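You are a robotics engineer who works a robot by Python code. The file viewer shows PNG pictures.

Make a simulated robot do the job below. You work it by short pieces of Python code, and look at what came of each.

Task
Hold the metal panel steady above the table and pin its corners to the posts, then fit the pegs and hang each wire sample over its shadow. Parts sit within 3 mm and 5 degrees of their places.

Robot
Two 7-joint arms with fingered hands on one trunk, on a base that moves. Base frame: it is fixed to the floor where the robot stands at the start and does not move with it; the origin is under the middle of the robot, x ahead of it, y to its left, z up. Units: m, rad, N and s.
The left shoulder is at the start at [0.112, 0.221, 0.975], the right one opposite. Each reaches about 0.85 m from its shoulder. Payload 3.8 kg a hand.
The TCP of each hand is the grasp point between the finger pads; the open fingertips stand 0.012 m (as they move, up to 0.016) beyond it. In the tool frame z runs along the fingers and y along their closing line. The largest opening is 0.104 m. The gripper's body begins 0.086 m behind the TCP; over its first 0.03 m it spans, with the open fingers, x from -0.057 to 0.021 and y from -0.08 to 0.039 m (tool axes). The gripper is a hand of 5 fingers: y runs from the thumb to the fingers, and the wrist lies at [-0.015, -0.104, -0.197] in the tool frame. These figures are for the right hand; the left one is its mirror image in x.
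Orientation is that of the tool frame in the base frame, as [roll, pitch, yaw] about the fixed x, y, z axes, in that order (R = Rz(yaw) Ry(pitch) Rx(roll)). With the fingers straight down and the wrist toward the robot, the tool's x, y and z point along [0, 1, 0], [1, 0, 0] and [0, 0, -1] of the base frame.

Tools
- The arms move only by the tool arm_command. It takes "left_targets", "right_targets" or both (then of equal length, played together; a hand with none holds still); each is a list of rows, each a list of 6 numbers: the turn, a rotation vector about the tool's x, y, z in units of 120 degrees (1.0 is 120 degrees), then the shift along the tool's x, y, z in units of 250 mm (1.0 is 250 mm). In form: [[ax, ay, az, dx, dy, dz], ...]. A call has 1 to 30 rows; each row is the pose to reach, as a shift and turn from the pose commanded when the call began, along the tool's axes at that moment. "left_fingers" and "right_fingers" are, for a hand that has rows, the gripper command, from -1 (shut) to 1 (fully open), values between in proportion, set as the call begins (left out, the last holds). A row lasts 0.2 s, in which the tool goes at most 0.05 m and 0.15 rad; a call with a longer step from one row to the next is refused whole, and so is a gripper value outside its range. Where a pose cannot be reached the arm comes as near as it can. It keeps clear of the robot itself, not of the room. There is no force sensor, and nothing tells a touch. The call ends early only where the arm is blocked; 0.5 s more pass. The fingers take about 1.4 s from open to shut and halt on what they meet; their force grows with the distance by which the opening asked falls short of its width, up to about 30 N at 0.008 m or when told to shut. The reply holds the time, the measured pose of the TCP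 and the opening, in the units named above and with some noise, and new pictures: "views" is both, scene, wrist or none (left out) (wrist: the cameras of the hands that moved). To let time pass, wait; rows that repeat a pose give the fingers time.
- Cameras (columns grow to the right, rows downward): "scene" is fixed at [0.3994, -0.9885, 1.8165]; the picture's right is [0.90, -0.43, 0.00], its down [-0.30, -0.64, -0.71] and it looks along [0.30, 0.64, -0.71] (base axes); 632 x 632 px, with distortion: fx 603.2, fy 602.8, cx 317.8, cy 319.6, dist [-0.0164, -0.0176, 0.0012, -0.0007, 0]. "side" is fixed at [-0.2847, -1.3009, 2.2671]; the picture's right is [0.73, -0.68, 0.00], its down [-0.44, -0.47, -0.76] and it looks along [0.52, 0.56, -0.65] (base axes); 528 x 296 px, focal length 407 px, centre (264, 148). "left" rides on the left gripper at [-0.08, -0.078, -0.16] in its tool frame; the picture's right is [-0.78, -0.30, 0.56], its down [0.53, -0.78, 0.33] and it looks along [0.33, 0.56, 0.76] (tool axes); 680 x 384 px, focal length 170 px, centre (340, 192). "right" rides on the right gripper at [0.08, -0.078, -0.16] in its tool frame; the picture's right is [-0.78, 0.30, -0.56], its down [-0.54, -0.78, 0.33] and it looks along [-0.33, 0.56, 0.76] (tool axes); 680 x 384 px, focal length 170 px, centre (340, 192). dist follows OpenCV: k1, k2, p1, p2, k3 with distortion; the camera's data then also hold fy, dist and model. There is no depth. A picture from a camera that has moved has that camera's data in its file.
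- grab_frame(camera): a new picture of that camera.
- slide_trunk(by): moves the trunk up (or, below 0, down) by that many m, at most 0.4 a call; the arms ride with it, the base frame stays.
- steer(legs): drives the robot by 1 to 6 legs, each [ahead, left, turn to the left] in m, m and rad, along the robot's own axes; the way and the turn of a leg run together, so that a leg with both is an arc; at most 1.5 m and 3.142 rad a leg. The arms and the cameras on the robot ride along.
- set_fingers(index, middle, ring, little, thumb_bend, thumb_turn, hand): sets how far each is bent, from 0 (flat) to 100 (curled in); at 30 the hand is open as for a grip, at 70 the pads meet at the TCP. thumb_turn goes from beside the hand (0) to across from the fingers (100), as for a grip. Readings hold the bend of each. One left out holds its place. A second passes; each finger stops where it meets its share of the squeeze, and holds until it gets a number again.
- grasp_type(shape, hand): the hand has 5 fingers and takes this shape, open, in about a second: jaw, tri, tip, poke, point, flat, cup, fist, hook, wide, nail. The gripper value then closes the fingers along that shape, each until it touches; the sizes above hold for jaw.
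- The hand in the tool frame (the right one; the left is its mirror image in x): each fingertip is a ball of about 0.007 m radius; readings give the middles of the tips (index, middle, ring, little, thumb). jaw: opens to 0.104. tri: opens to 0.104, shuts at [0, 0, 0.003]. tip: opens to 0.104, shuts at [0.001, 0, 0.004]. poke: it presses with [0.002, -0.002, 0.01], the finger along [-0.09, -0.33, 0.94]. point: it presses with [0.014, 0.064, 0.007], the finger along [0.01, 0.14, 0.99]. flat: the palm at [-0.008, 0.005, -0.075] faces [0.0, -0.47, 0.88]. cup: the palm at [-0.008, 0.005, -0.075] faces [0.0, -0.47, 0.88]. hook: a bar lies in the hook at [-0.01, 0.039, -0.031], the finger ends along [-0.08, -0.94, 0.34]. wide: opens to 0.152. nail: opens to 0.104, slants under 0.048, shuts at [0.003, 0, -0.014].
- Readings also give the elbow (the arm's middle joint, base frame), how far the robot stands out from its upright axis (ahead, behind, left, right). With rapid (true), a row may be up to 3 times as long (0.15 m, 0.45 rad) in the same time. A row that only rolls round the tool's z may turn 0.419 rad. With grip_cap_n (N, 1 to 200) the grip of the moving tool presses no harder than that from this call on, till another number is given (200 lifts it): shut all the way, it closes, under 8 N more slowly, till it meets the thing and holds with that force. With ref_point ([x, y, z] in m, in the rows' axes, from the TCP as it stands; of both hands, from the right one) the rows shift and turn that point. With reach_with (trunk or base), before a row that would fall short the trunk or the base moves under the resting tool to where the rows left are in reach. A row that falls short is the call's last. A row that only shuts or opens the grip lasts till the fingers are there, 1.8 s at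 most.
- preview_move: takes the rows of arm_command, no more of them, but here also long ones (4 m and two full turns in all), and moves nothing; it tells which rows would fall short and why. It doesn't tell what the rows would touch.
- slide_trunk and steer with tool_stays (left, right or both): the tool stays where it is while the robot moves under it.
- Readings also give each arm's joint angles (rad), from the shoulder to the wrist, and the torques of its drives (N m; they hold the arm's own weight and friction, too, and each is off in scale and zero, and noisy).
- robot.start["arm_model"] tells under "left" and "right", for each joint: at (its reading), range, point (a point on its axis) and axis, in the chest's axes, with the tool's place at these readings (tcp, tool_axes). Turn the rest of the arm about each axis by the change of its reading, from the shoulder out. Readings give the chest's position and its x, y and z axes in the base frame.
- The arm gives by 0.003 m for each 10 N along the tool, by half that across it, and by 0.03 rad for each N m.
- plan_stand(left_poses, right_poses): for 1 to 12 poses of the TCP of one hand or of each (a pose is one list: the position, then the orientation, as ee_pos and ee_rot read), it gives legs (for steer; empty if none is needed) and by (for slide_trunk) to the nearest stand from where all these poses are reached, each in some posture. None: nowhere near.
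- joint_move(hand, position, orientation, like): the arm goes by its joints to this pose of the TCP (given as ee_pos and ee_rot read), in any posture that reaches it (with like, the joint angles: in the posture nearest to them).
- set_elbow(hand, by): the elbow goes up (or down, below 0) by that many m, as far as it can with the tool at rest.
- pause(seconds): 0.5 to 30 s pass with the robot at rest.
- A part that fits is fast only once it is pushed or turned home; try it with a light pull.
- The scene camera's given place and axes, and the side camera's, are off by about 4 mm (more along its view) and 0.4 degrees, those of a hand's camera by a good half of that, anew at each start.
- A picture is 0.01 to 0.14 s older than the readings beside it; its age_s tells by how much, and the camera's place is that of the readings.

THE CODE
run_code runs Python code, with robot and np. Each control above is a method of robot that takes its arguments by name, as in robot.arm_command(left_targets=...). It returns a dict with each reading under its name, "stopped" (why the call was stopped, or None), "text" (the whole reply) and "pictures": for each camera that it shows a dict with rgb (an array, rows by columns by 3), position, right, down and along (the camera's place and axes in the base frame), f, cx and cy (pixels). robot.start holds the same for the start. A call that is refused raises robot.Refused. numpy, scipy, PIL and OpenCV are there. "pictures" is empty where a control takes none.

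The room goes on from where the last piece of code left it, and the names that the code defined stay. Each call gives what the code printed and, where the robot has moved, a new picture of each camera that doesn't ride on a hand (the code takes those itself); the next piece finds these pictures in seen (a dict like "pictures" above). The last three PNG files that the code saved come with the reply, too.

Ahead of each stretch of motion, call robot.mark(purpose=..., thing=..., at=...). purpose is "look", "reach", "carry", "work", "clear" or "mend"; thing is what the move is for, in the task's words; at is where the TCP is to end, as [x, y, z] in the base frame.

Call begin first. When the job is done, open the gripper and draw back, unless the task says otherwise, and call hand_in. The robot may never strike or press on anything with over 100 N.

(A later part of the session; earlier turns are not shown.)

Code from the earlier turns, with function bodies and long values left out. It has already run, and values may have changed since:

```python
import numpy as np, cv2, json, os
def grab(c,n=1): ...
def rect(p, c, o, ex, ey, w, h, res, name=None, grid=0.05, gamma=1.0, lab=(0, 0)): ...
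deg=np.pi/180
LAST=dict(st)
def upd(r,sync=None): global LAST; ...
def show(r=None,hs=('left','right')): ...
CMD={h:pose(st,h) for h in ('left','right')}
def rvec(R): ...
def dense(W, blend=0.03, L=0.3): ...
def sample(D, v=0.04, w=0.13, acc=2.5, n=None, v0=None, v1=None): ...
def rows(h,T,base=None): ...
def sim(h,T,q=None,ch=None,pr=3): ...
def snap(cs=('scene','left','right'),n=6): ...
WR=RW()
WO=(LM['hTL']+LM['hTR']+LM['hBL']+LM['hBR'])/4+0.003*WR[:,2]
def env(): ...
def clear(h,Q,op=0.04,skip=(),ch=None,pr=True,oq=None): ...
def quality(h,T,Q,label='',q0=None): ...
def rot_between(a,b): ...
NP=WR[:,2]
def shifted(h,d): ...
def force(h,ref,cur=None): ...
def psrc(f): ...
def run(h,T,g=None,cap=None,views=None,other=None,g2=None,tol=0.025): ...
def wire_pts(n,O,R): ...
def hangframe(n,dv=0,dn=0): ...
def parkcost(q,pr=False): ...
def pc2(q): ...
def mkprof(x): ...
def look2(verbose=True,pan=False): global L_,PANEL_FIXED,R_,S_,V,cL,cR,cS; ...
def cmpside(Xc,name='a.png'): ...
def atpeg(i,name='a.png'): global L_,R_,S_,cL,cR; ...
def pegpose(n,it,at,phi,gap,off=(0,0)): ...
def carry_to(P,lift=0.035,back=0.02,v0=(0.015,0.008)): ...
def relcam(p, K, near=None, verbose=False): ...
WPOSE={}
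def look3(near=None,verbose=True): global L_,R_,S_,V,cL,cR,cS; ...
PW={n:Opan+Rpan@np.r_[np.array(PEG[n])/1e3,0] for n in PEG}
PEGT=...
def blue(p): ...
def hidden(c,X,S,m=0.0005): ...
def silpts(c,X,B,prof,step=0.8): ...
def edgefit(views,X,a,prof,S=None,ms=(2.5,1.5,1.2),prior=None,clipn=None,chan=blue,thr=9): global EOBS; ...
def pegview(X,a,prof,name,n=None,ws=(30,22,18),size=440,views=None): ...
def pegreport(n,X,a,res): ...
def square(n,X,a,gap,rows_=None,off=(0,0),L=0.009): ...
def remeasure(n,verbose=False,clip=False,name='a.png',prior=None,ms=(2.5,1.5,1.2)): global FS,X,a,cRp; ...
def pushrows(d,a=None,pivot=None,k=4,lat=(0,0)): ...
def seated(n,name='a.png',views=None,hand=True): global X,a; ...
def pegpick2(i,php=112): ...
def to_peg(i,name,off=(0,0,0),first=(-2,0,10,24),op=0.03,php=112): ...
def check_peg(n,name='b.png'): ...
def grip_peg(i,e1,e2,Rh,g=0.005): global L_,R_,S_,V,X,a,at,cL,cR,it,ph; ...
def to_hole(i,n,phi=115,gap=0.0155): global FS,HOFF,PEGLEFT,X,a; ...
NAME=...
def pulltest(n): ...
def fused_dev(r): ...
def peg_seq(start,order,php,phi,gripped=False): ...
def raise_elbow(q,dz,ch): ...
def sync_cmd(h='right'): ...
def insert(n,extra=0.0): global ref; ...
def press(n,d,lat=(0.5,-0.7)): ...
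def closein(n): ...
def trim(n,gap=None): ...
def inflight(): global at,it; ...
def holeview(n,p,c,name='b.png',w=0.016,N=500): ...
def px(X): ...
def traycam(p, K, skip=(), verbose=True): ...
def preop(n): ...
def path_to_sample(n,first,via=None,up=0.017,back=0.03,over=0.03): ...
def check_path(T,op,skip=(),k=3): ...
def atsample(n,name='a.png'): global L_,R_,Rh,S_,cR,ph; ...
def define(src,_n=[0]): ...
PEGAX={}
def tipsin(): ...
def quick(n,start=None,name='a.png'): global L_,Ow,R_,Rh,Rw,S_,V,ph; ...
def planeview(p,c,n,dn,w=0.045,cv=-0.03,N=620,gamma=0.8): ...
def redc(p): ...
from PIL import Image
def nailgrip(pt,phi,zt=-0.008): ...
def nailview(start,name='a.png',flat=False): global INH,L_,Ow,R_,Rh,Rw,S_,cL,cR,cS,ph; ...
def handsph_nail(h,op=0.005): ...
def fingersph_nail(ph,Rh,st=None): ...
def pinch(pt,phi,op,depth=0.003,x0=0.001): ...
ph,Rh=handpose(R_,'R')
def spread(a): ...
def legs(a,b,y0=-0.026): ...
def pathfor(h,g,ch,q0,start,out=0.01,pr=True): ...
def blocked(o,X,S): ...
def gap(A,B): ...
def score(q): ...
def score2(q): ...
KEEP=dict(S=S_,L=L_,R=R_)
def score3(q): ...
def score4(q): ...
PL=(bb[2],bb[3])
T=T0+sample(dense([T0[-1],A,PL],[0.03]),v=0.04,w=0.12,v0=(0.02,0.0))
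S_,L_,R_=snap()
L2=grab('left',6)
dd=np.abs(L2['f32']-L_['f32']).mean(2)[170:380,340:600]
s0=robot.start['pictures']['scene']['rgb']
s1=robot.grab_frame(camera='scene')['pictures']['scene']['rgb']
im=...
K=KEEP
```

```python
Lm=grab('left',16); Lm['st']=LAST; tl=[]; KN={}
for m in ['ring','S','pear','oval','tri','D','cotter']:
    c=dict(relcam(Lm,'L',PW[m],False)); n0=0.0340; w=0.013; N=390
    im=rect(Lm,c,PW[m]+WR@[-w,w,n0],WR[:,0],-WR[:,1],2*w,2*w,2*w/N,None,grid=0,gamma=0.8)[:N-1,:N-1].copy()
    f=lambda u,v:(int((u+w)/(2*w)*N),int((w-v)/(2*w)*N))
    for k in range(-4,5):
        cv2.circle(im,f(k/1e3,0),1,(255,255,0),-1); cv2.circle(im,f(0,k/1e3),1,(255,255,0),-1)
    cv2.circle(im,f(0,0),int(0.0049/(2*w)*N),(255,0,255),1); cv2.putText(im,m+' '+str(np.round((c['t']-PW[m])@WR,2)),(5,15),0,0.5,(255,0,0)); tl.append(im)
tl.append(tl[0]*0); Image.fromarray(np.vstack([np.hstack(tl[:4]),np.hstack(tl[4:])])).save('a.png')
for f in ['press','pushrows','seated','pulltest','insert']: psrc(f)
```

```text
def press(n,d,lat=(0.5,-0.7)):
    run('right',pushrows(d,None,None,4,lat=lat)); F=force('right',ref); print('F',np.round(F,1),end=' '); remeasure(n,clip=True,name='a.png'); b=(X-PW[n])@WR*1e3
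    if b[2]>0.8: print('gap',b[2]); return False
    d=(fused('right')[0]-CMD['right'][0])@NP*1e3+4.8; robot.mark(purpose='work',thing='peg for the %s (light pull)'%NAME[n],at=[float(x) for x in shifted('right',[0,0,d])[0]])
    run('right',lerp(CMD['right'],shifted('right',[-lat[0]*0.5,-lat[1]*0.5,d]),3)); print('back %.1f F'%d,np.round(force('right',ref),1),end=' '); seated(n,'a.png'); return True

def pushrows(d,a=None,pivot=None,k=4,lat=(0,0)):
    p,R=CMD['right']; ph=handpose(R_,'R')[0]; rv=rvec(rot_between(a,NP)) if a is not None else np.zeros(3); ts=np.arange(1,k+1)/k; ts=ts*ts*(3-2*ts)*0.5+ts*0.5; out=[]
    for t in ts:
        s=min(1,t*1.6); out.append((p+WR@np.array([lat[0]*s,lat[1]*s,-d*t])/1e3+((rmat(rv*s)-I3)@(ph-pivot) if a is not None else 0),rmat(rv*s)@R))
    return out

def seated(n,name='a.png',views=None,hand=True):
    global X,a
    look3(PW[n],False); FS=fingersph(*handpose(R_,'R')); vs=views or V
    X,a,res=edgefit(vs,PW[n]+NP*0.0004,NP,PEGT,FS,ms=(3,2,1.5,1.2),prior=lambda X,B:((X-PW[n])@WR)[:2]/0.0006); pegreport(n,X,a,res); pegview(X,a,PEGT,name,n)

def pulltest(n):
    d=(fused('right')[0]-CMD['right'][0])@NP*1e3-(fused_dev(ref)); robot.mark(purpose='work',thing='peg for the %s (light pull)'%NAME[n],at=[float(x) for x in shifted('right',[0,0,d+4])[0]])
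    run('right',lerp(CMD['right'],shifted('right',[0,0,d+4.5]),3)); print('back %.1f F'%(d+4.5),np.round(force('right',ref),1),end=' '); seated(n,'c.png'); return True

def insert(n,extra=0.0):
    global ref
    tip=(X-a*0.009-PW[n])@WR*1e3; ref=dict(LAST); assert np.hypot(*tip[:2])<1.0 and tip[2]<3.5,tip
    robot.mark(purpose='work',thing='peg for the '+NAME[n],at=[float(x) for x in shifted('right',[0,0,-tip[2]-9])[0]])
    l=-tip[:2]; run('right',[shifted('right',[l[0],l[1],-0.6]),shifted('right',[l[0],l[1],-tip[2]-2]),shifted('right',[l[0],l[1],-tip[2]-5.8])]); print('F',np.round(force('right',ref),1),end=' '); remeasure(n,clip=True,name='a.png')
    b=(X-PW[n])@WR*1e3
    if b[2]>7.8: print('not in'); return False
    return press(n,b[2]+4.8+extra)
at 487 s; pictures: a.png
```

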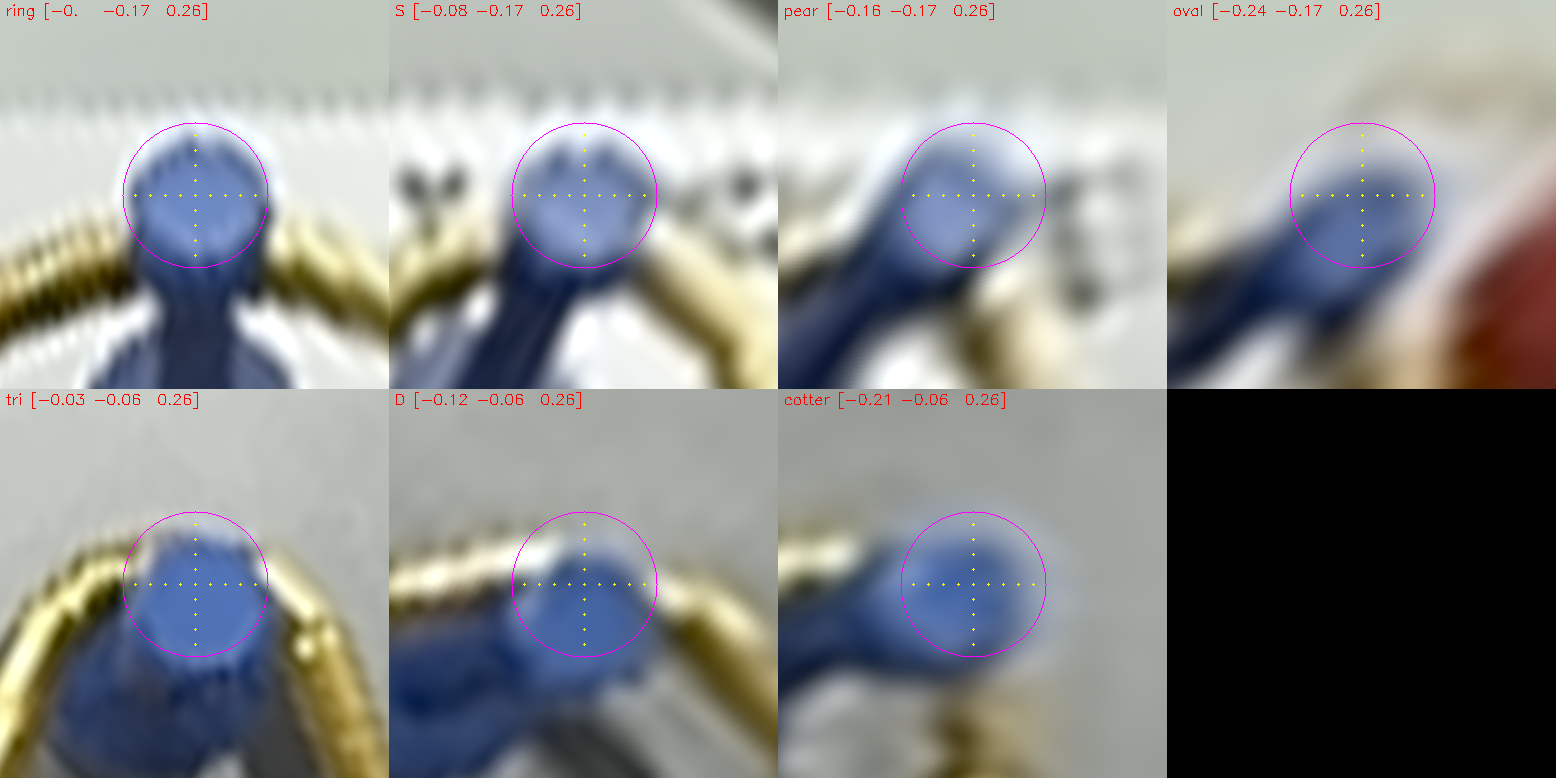

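```python
KNOB={'D':np.array([0.2,-2.5,34.2]),'oval':np.array([0.9,-1.8,34.0])}; BASE={'D':np.array([0,-0.6]),'oval':np.array([0,-0.1])}
fdir=np.array([0.09,-0.33,0.94]); fdir/=np.linalg.norm(fdir); tipT=np.array([-0.002,-0.002,0.01])
R0=CMD['left'][1]; half=(fdir+[0,0,1.]); half/=np.linalg.norm(half)
Rp=rot_between(R0@half,-NP)@R0; print('turn',np.round(rvec(Rp@R0.T)/deg,1),np.round(Rp.T@WR,2))
def presspose(m,gap): return (PW[m]+WR@((KNOB[m]+[0,0.5,gap])/1e3)-Rp@tipT,Rp)
st=CMD['left']; A=presspose('D',35); B=presspose('D',7)
T=sample(dense([st,A,B],[0.02]),v=0.035,w=0.12,v1=(0.01,0.005)); Q=sim('left',T,pr=0); quality('left',T,Q); clear('left',Q,0.0)
T2=sample(dense([B,presspose('D',35),presspose('oval',35),presspose('oval',7)],[0.025,0.025]),v=0.035,w=0.12,v1=(0.01,0.005)); Q2=sim('left',T2,q=Q[-1],pr=0); quality('left',T2,Q2,q0=Q[-1]); clear('left',Q2,0.0)
print(robot.preview_move(left_targets=rows('left',T+T2))['text'][:60])
```

```text
turn [ 0.8 18.8  0.4] [[ 0.15  0.99 -0.05]
 [ 0.98 -0.14  0.17]
 [ 0.16 -0.07 -0.98]]
 n 8 end [ 1.58  0.84 -1.96  1.77 -0.81 -0.36  0.71] margin 0.41 maxdq 0.08 travel 1.5 min|j6| 0.36 err 0.0000 elbow [0.46 0.23 1.26]
clear mm: PD 6@7, HD 15@7, Hpear 28@7, HS 35@7, panel 39@7, Htri 48@7
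 n 10 end [ 1.95  0.49 -2.07  1.7  -0.16 -0.44  0.47] margin 0.48 maxdq 0.14 travel 2.5 min|j6| 0.38 err 0.0000 elbow [0.49 0.14 1.36]
clear mm: Poval 6@9, PD 13@0, Hoval 15@9, HD 22@0, Hpear 33@0, NTR 36@9
every row is in reach
left fingertips at the last pose, as n
at 490 s; pictures: scene, side
```

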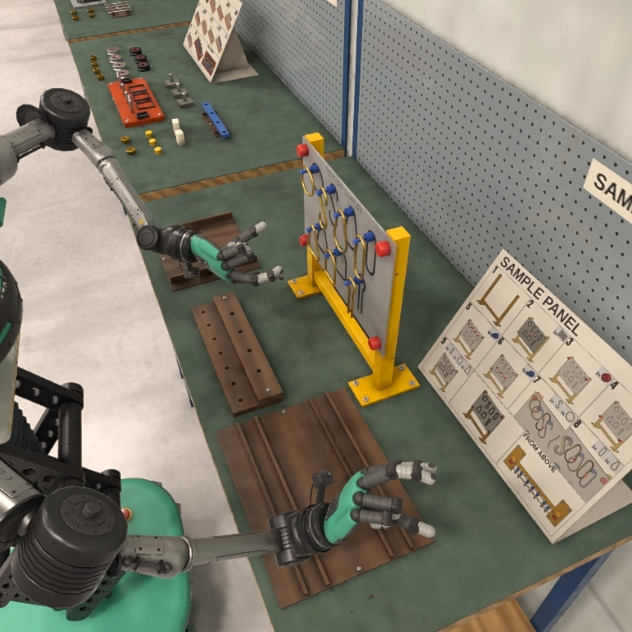

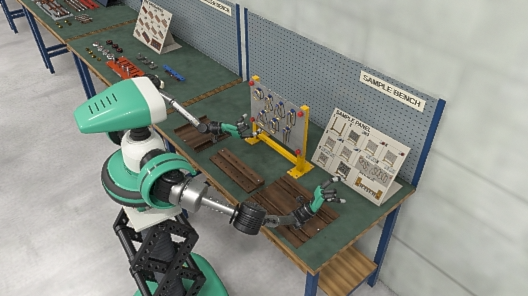

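```python
robot.mark(purpose='reach',thing='peg for the '+NAME['D'],at=[float(x) for x in presspose('D',0)[0]])
upd(robot.grasp_type(shape='poke',hand='left')); tt=np.array(LAST['left_fingertips']); print(np.round(tt*1e3,1).tolist(),'depth',np.round(tt@Rp.T@-NP*1e3,1))
assert (tt@Rp.T@-NP)[0]<0.008
run('left',T); show(hs=('left',))
define('''
def aim(m,name='a.png'):
    global S_,L_,R_,cL,cS,ph,Rh,tipw
    S_,L_,R_=snap(); cL=dict(relcam(L_,'L',PW[m],False)); cS=dict(relcam(S_,'S',PW[m],False)); ph,Rh=handpose(L_,'L'); tt=np.array(LAST['left_fingertips']); tipw=ph+Rh@tt[0]
    pf,Rf=fused('left',L_); print('tip centre vs hole',np.round((tipw-PW[m])@WR*1e3,1),'fused',np.round((pf+Rf@tt[0]-Opan+WO*0-(PW[m]-Opan))@WR*1e3,1),'tip',np.round(tt[0]*1e3,1))
    tl=[]; K=PW[m]+WR@KNOB[m]/1e3
    for p,c,w in ((L_,cL,26),(S_,cS,20)):
        uv=proj(c,K); box=np.round(np.r_[uv-w,uv+w]); s=560/(2*w); im=cv2.resize(crop(p,box,s,None,gamma=0.7),(560,560)); im2=im.copy(); f=lambda q:(int((q[0]-box[0]+.5)*s),int((q[1]-box[1]+.5)*s))
        draw(im2,hulls(c,PW[m]+WR@np.r_[BASE[m],0]/1e3,basis(NP),PEGT),box,s)
        d=tipw-c['t']; Bq=basis(d/np.linalg.norm(d))
        for a_ in np.linspace(0,6.28,40): cv2.circle(im2,f(proj(c,tipw+0.0068*(Bq[:,0]*np.cos(a_)+Bq[:,1]*np.sin(a_)))),1,(255,0,255),-1)
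        tl.append(np.vstack([im,im2]))
    Image.fromarray(np.hstack(tl)).save(name)
''')
aim('D')
```

```text
[[-2.6, 3.6, 4.1], [9.0, -3.1, -41.0], [25.2, -7.1, -51.5], [38.6, -8.0, -56.0], [-10.0, -0.2, -38.8]] depth [  3.3 -39.4 -48.4 -52.  -38.6]
left [ 0.7855 -0.1705  1.0916] [-2.001 -1.412 -1.346] open 0.0  dev mm [-0.8  0.  -0.3] mrad [-0. -4. -0.]
   q [1.58, 0.84, -1.958, 1.768, -0.826, -0.367, 0.724] tau [13.64, -0.52, 8.32, 0.77, -0.3, -0.69, 0.11] bend [71.0, 93.0, 95.0, 96.0, 100.0, 100.0]
t 493.5 base [0.1555, -0.1474, -0.166] chest [0.1361, -0.1449, 1.2802] [0.9854, -0.1675, -0.0311]
tip centre vs hole [ 3.2 -0.9 47.3] fused [ 1.9 -0.7 47.6] tip [-1.7  0.5  3.6]
at 493 s; pictures: scene, side, a.png
```

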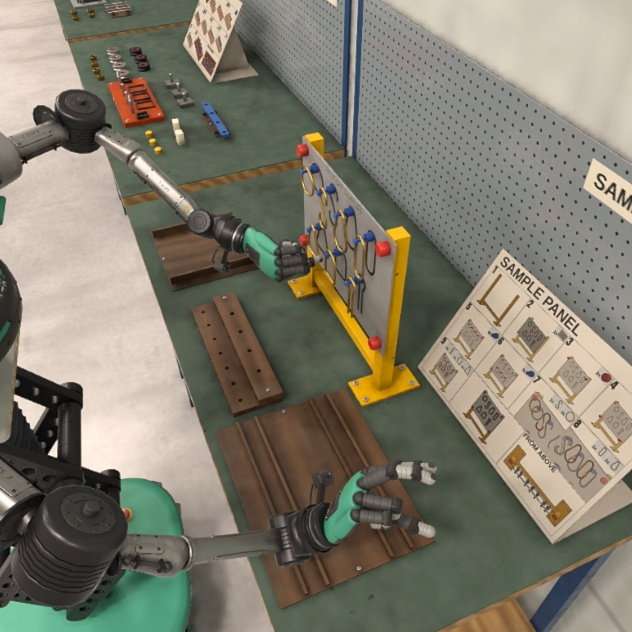

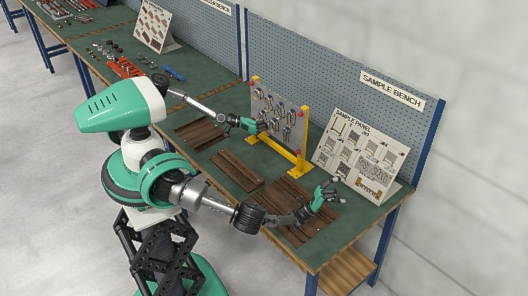

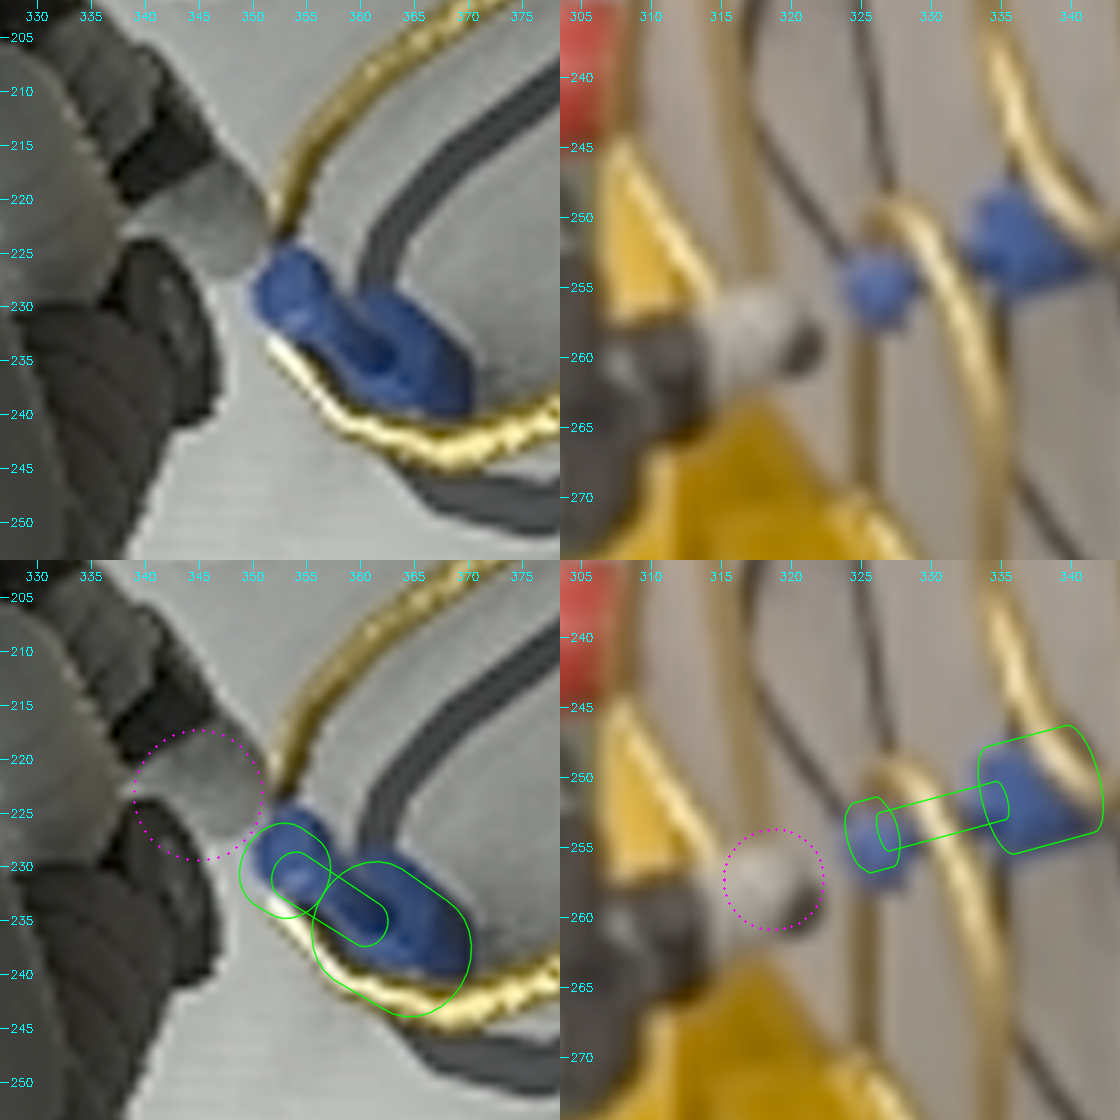

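```python
ref=dict(LAST); C0=CMD['left']
robot.mark(purpose='work',thing='peg for the '+NAME['D']+' (press home)',at=[float(x) for x in shifted('left',(-2.7,1.1,-11.7))[0]])
run('left',[shifted('left',(-2.2,-0.6,-2.5)),shifted('left',(-2.7,-0.8,-5.7)),shifted('left',(-2.7,-0.8,-8.0))])
print('F',np.round(force('left',ref),1)); show(hs=('left',)); aim('D')
```

```text
F [-0.2  0.1 -1.5]
left [ 0.7933 -0.1696  1.0916] [-2.002 -1.412 -1.347] open 0.0  dev mm [-1.1 -1.5  0.5] mrad [-0. -4. -2.]
   q [1.56, 0.836, -1.934, 1.738, -0.859, -0.339, 0.749] tau [14.22, -0.07, 8.51, 0.09, -0.21, -0.9, 0.09] bend [71.0, 93.0, 95.0, 96.0, 100.0, 100.0]
t 494.4 base [0.1555, -0.1474, -0.166] chest [0.136, -0.1449, 1.2802] [0.9854, -0.1675, -0.031]
tip centre vs hole [-1.6 -0.7 40.6] fused [-2.3 -1.5 41.3] tip [-1.6 -1.5  2.7]
at 494 s; pictures: scene, side, a.png
```

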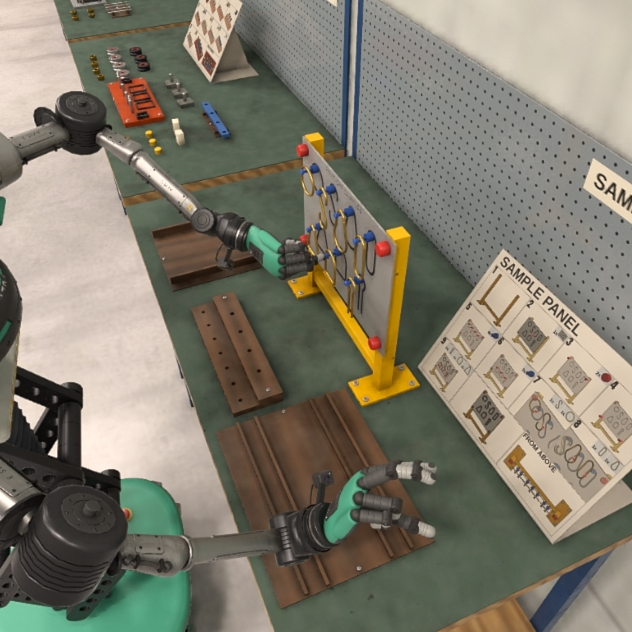

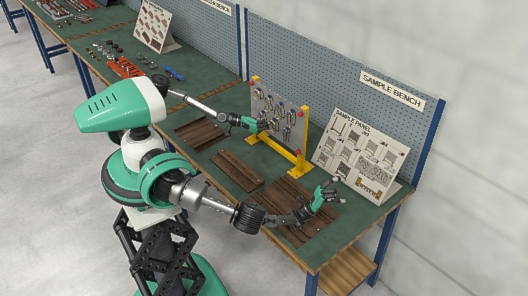

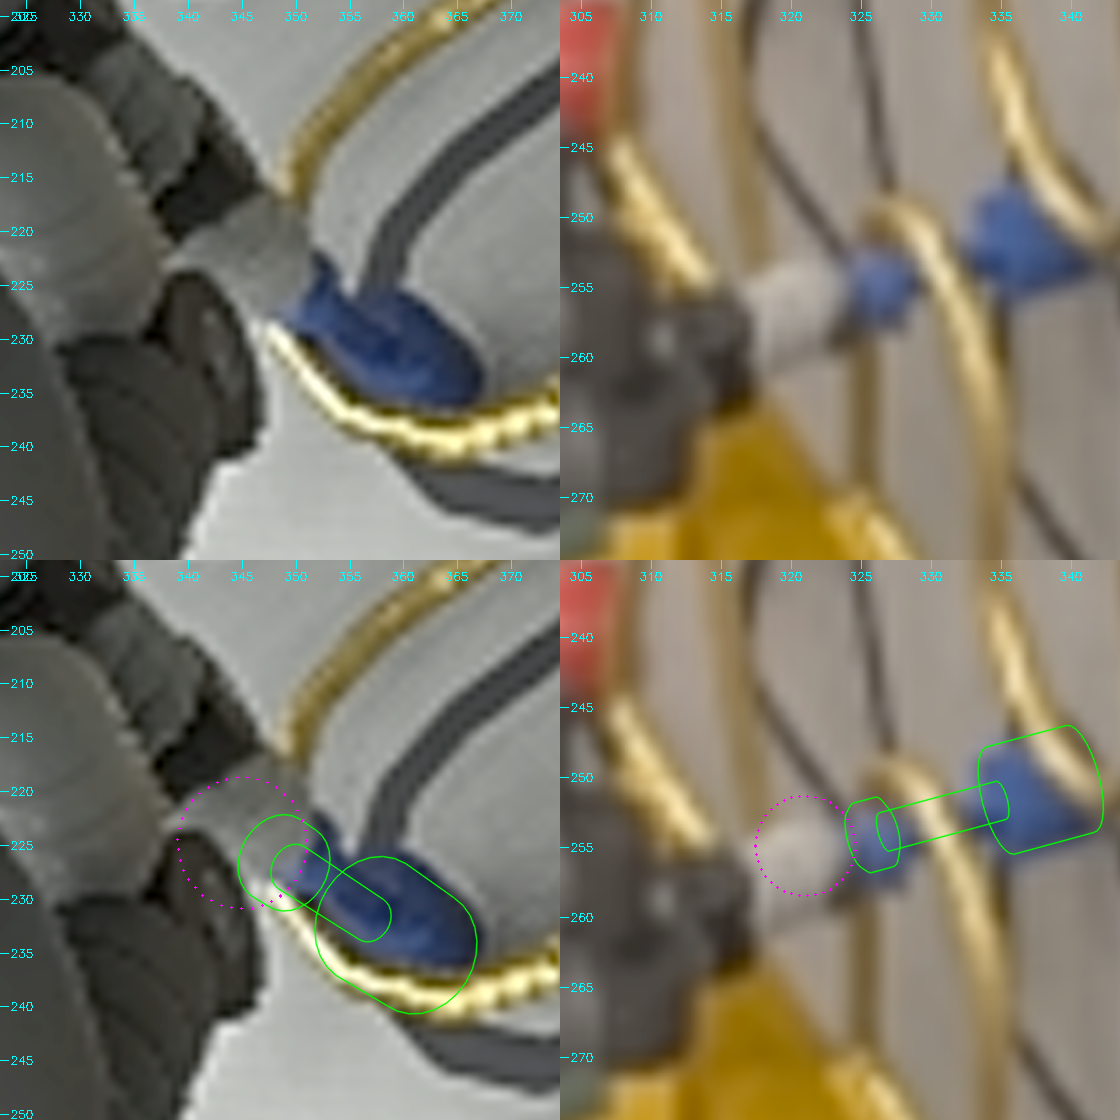

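```python
run('left',[shifted('left',(0,0.2,-1.5)),shifted('left',(0,1.2,-3.2)),shifted('left',(0,2.0,-4.6))])
print('F',np.round(force('left',ref),1)); show(hs=('left',)); aim('D')
define('''
def pegnow(m,name='b.png',hand=True):
    Wp=np.concatenate([wire_pts(k,*WPOSE[k]) for k in WPOSE]); Sx=np.c_[Wp,np.full(len(Wp),0.003)]
    if hand: Sx=np.r_[Sx,[np.r_[tipw+NP*d,0.0085] for d in (0,0.006,0.012,0.02)]]
    vs=[(L_,dict(relcam(L_,'L',PW[m],False)),1),(S_,dict(relcam(S_,'S',PW[m],False)),0.8)]; B0=PW[m]+WR@np.r_[BASE.get(m,np.zeros(2)),0]/1e3
    X,a,res=edgefit(vs,B0+NP*0.0003,NP,PEGT,Sx,ms=(2,1.5,1.2),prior=lambda X,B:((X-B0)@WR)[:2]/0.0003)
    print(m,'res %.2f'%res,'base',np.round((X-PW[m])@WR*1e3,1),'tilt deg',np.round((a@WR)[:2]/deg,1),'knob',np.round((X+a*0.031-PW[m])@WR*1e3,1))
    if name: pegview(X,a,PEGT,name,m,ws=(20,14),views=vs,size=480)
''')
pegnow('D')
```

```text
F [-2.8  1.8 -2.3]
left [ 0.7953 -0.1678  1.093 ] [-2.002 -1.412 -1.349] open 0.0  dev mm [-3.7  0.5 -0.1] mrad [-0. -4. -4.]
   q [1.555, 0.834, -1.923, 1.728, -0.867, -0.328, 0.759] tau [15.86, 1.38, 8.88, -1.07, -0.05, -1.58, -0.05] bend [71.0, 93.0, 95.0, 96.0, 100.0, 100.0]
t 495.4 base [0.1554, -0.1474, -0.168] chest [0.134, -0.1447, 1.2807] [0.9854, -0.1675, -0.0302]
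tip centre vs hole [ 1.1  0.3 39.6] fused [-0.3  0.3 40.4] tip [-1.6  0.9  2.6]
D res 0.17 base [-0.  -0.9  1.7] tilt deg [-0.4 -1.7] knob [-0.2 -1.8 32.6]
at 495 s; pictures: scene, side, a.png, b.png
```

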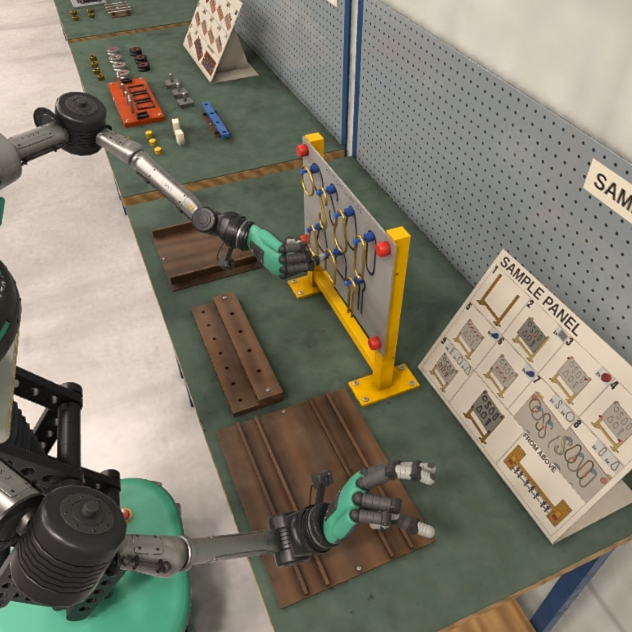

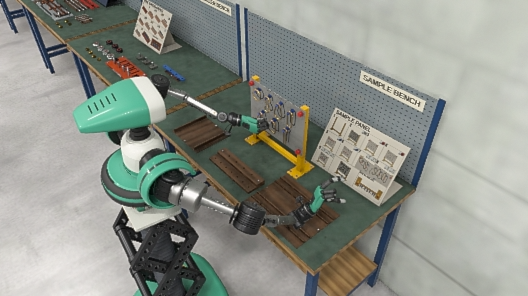

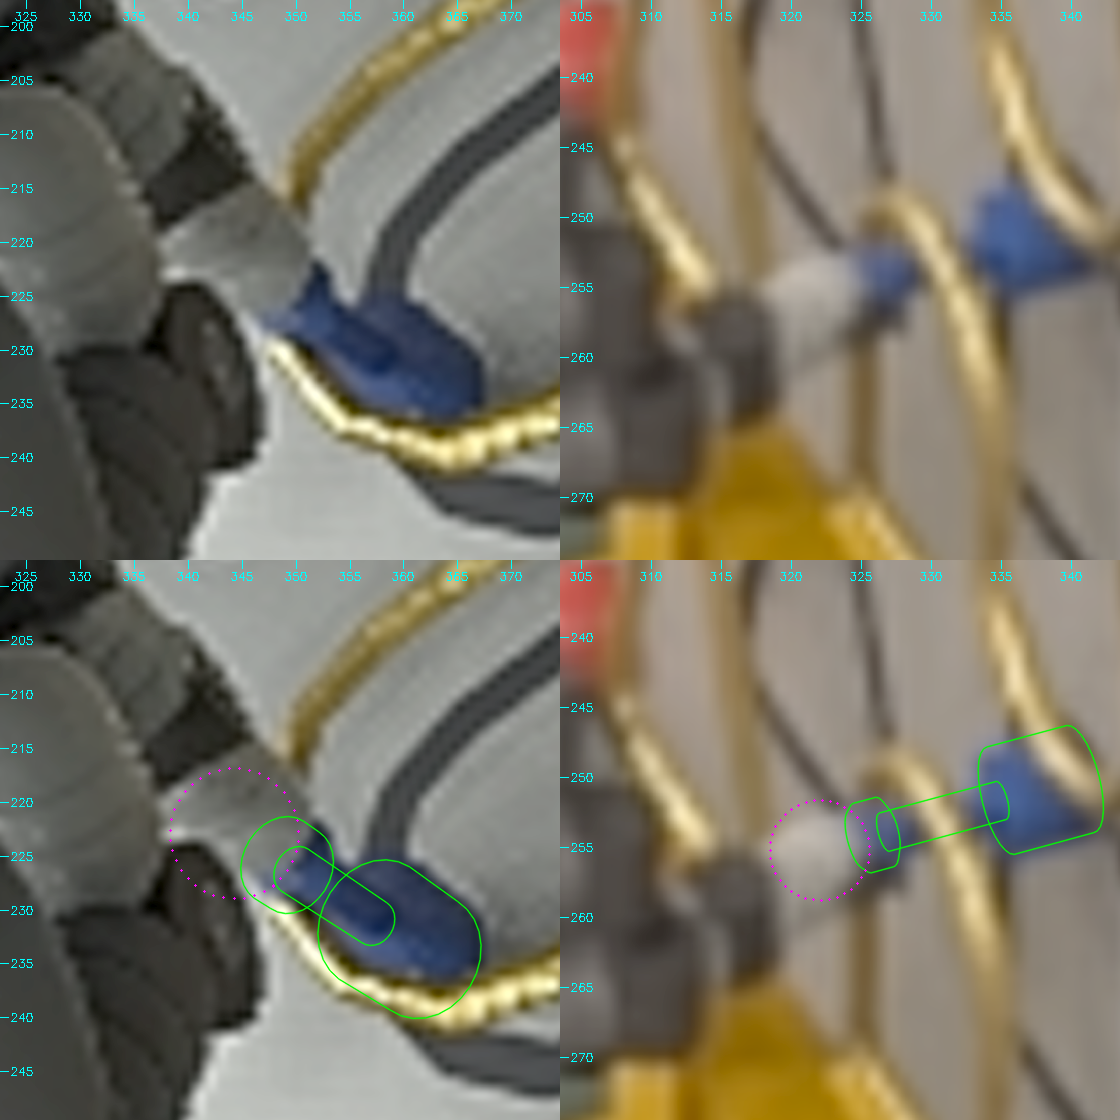

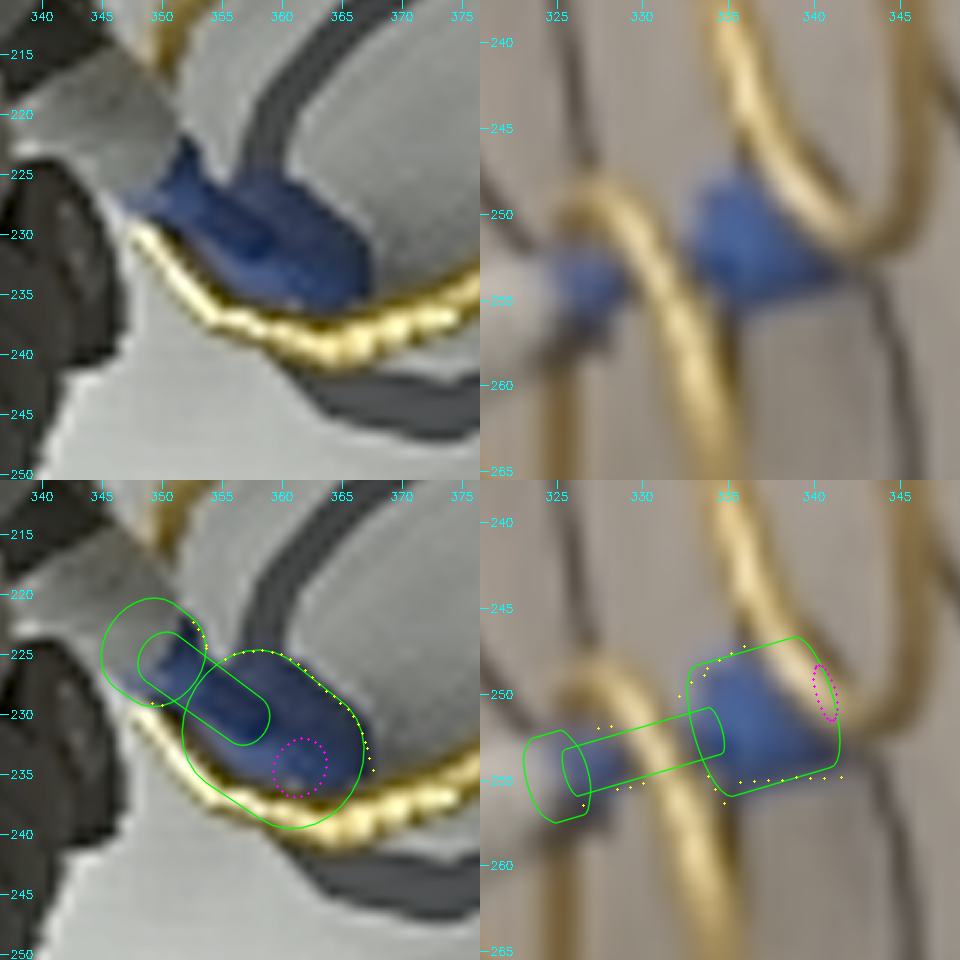

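```python
robot.mark(purpose='clear',thing='peg for the '+NAME['D'],at=[float(x) for x in shifted('left',(0,0,36))[0]])
run('left',[shifted('left',(0,0,d)) for d in (2.5,6,15,29,36)])
aim('D',name='c.png'); pegnow('D',hand=True); check_hung('D','a.png',False)
```

```text
tip centre vs hole [-1.6  0.8 70.3] fused [-3.   0.9 71.2] tip [-2.3  0.   3.7]
D res 0.27 base [ 0.  -0.6  0.5] tilt deg [-0.6 -1.3] knob [-0.3 -1.3 31.5]
D n [140, 83] res 0.18 bias [-0.   0.2] sd twist 0.5 top wire vs rest (u,v,n) [ 0.7 -0.   0.2] turn deg [-1.6 -3.2 -2.2]
   vs shadow: mean [-0.1  1.1  1.2] max 3.4
at 497 s; pictures: scene, side, c.png, b.png, a.png
```

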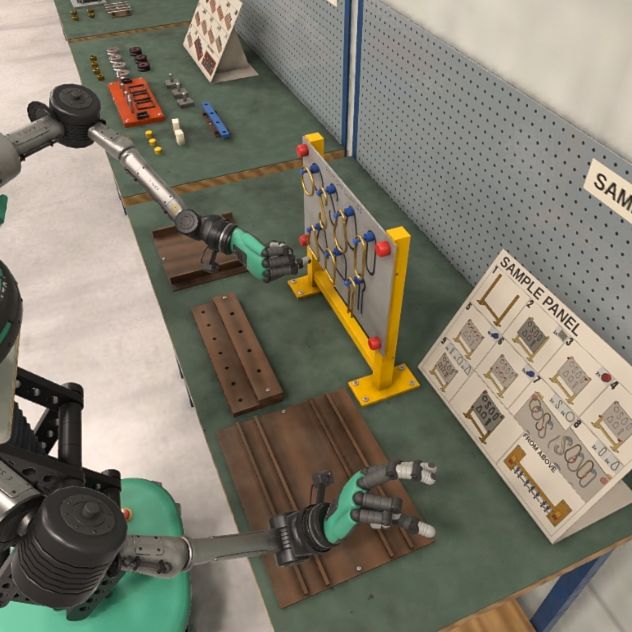

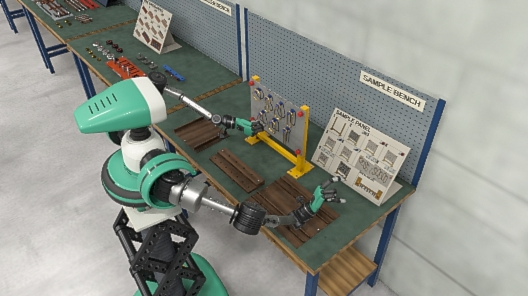

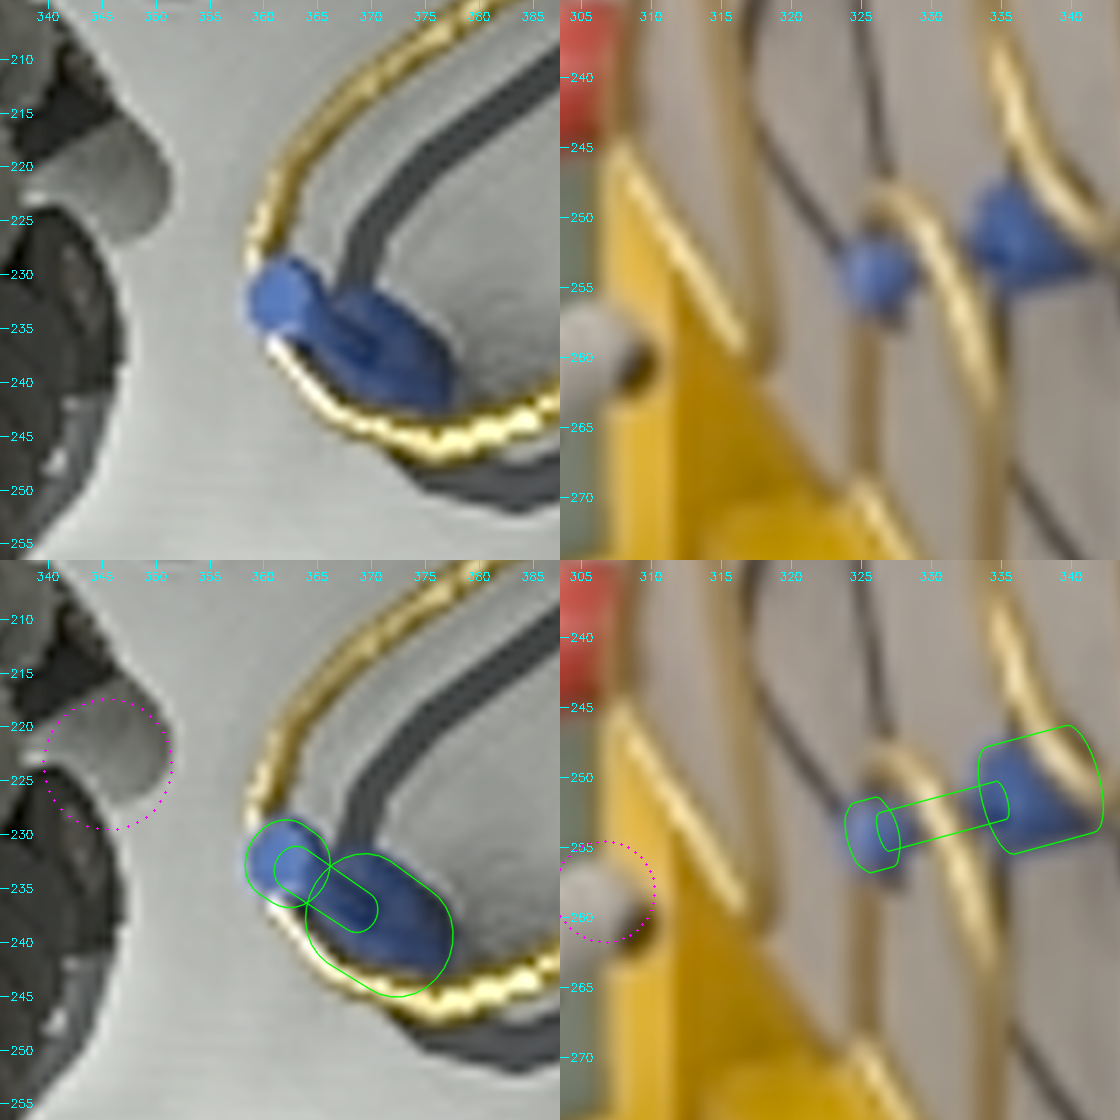

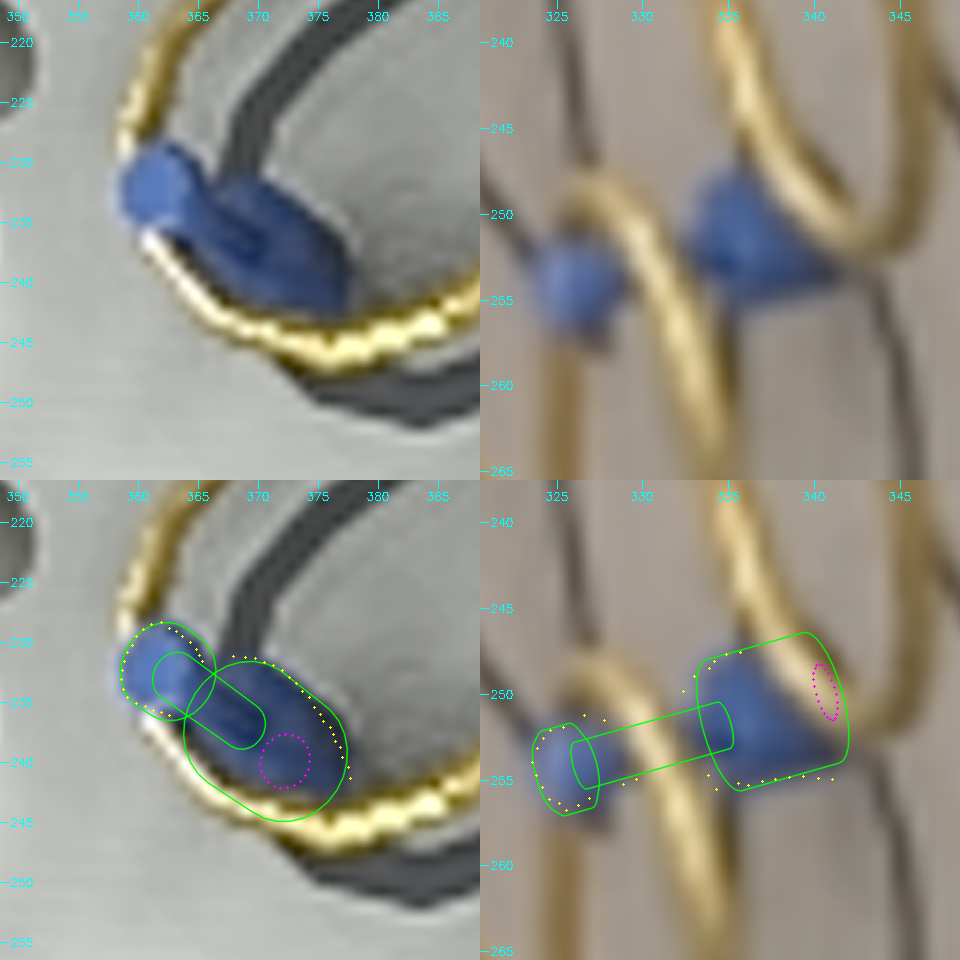

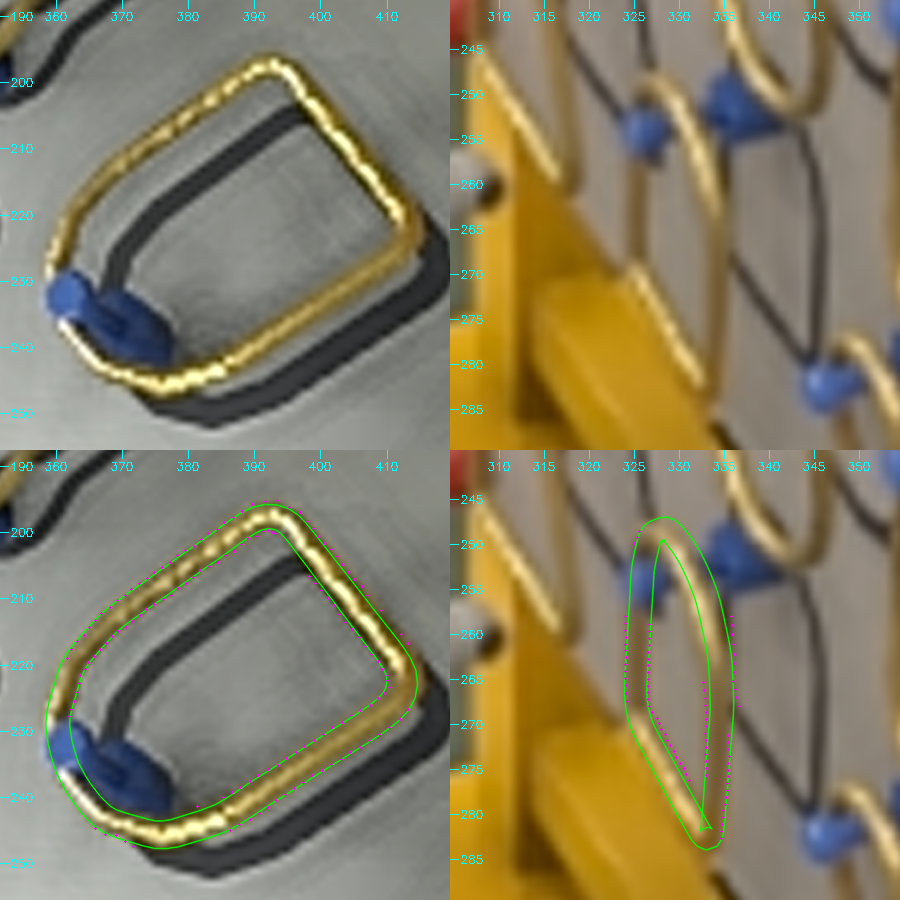

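```python
define('''
def plumb(m,views,start=None,lab=''):
    pr=lambda O,R:np.array([(R[:,1]@NP)/0.0006])
    O,R=fit_edges(views,m,*(start or WPOSE[m]),ms=(2.0,1.3,1.0,0.9),prior=pr,verbose=False); O,R=unspin(m,O,R,WR); w=rvec(WR.T@R)/deg; d=(wire_pts(m,O,R)-wire_pts(m,*hangframe(m)))@WR*1e3
    print(m,lab,'n',[len(o[0]) for o in WOBS],'offset',np.round(d.mean(0),1),'turn',np.round(w,1),'total %.1f deg'%np.linalg.norm(w)); return O,R
''')
near=PW['D']+WR@[0,-0.03,0]
Lq=grab('left',12); Lq['st']=LAST; Sq=grab('scene',24); Sq['st']=LAST
vl=(Lq,dict(relcam(Lq,'L',near,False)),1); vsq=(Sq,dict(relcam(Sq,'S',near,False)),1)
plumb('D',[vl,vsq],lab='L+S'); plumb('D',[vl],lab='L'); plumb('D',[vsq],lab='S')
K=KEEP; plumb('D',[(K['L'],dict(K['L']['c']),1),(K['S'],dict(K['S']['c']),1)],lab='before: side L+S'); plumb('D',[(K['S'],dict(K['S']['c']),1)],lab='before: S')
plumb('D',[(Lm,dict(Lm['c']),1),(K['S'],dict(K['S']['c']),1)],lab='before: front L+S'); plumb('D',[(K['R'],dict(K['R']['c']),1),(K['L'],dict(K['L']['c']),1),(K['S'],dict(K['S']['c']),1)],lab='before: all three')
```

```text
D L+S n [139, 80] offset [-0.2  0.5  1.3] turn [-0.  -2.9 -1.4] total 3.2 deg
D L n [129] offset [-1.   0.3  2.9] turn [-0.  -1.9 -1.1] total 2.2 deg
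D S n [82] offset [-95.3 -86.6 -42.1] turn [-0.  -0.7 -3.7] total 3.8 deg
D before: side L+S n [95, 86] offset [0.6 1.4 1.7] turn [-0.  -2.1 -3. ] total 3.6 deg
D before: S n [86] offset [-189.9 -175.1  -85.5] turn [0.  3.  0.1] total 3.0 deg
D before: front L+S n [127, 82] offset [ 0.3 -0.8  1.4] turn [-0.  -2.4 -1.6] total 2.8 deg
D before: all three n [90, 94, 83] offset [ 0.1 -0.7  1.6] turn [-0.  -2.1 -1.4] total 2.5 deg
at 497 s; pictures: none, as the robot has not moved
```

```python
WPOSE['D']=plumb('D',[vl,vsq],lab='L+S')
B=presspose('oval',7); B=(B[0]+WR@np.array([-2.5,-0.5,0])/1e3,B[1]); A=(B[0]+NP*0.025,B[1])
T=sample(dense([CMD['left'],A,B],[0.02]),v=0.035,w=0.12,v1=(0.01,0.005)); Q=sim('left',T,pr=0); quality('left',T,Q); c=clear('left',Q,0.0); assert c>0.004
robot.mark(purpose='reach',thing='peg for the '+NAME['oval'],at=[float(x) for x in B[0]-NP*0.007])
run('left',T); show(hs=('left',)); aim('oval')
TIP=np.array([-0.0019,0.0002,0.0035]); print('tip (nominal finger)',np.round((ph+Rh@TIP-PW['oval'])@WR*1e3,1)); pegnow('oval')
near=PW['oval']+WR@[0,-0.04,0]; WPOSE['oval']=plumb('oval',[(L_,dict(relcam(L_,'L',near,False)),1),(S_,dict(relcam(S_,'S',near,False)),1)])
```

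```text
D L+S n [139, 80] offset [-0.2  0.5  1.3] turn [-0.  -2.9 -1.4] total 3.2 deg
 n 9 end [ 1.97  0.49 -2.09  1.7  -0.17 -0.44  0.5 ] margin 0.46 maxdq 0.13 travel 2.0 min|j6| 0.43 err 0.0000 elbow [0.48 0.14 1.36]
clear mm: Poval 6@8, Hoval 15@8, PD 30@0, NTR 38@8, HD 39@0, panel 39@8
left [ 0.7817 -0.2849  1.2078] [-1.994 -1.414 -1.354] open 0.0  dev mm [-0.1  0.6  0.6] mrad [-2. -6. -1.]
   q [1.963, 0.499, -2.08, 1.709, -0.171, -0.443, 0.48] tau [14.94, -0.34, 8.18, -2.04, -0.45, -0.44, 0.12] bend [71.0, 93.0, 95.0, 96.0, 100.0, 100.0]
t 499.2 base [0.1554, -0.1474, -0.168] chest [0.1358, -0.1457, 1.2759] [0.9853, -0.1676, -0.0328]
tip centre vs hole [-0.3 -0.6 46.3] fused [-1.1 -1.4 47.6] tip [-2.3  0.   3.7]
tip (nominal finger) [-0.1 -0.3 46.5]
oval res 0.20 base [-0.7 -0.2  0.4] tilt deg [ 4.6 -2.4] knob [ 1.8 -1.5 31.3]
oval  n [150, 95] offset [ 0.7 -1.5  0.9] turn [-0.   1.3  0.5] total 1.4 deg
at 499 s; pictures: scene, side, a.png, b.png
```

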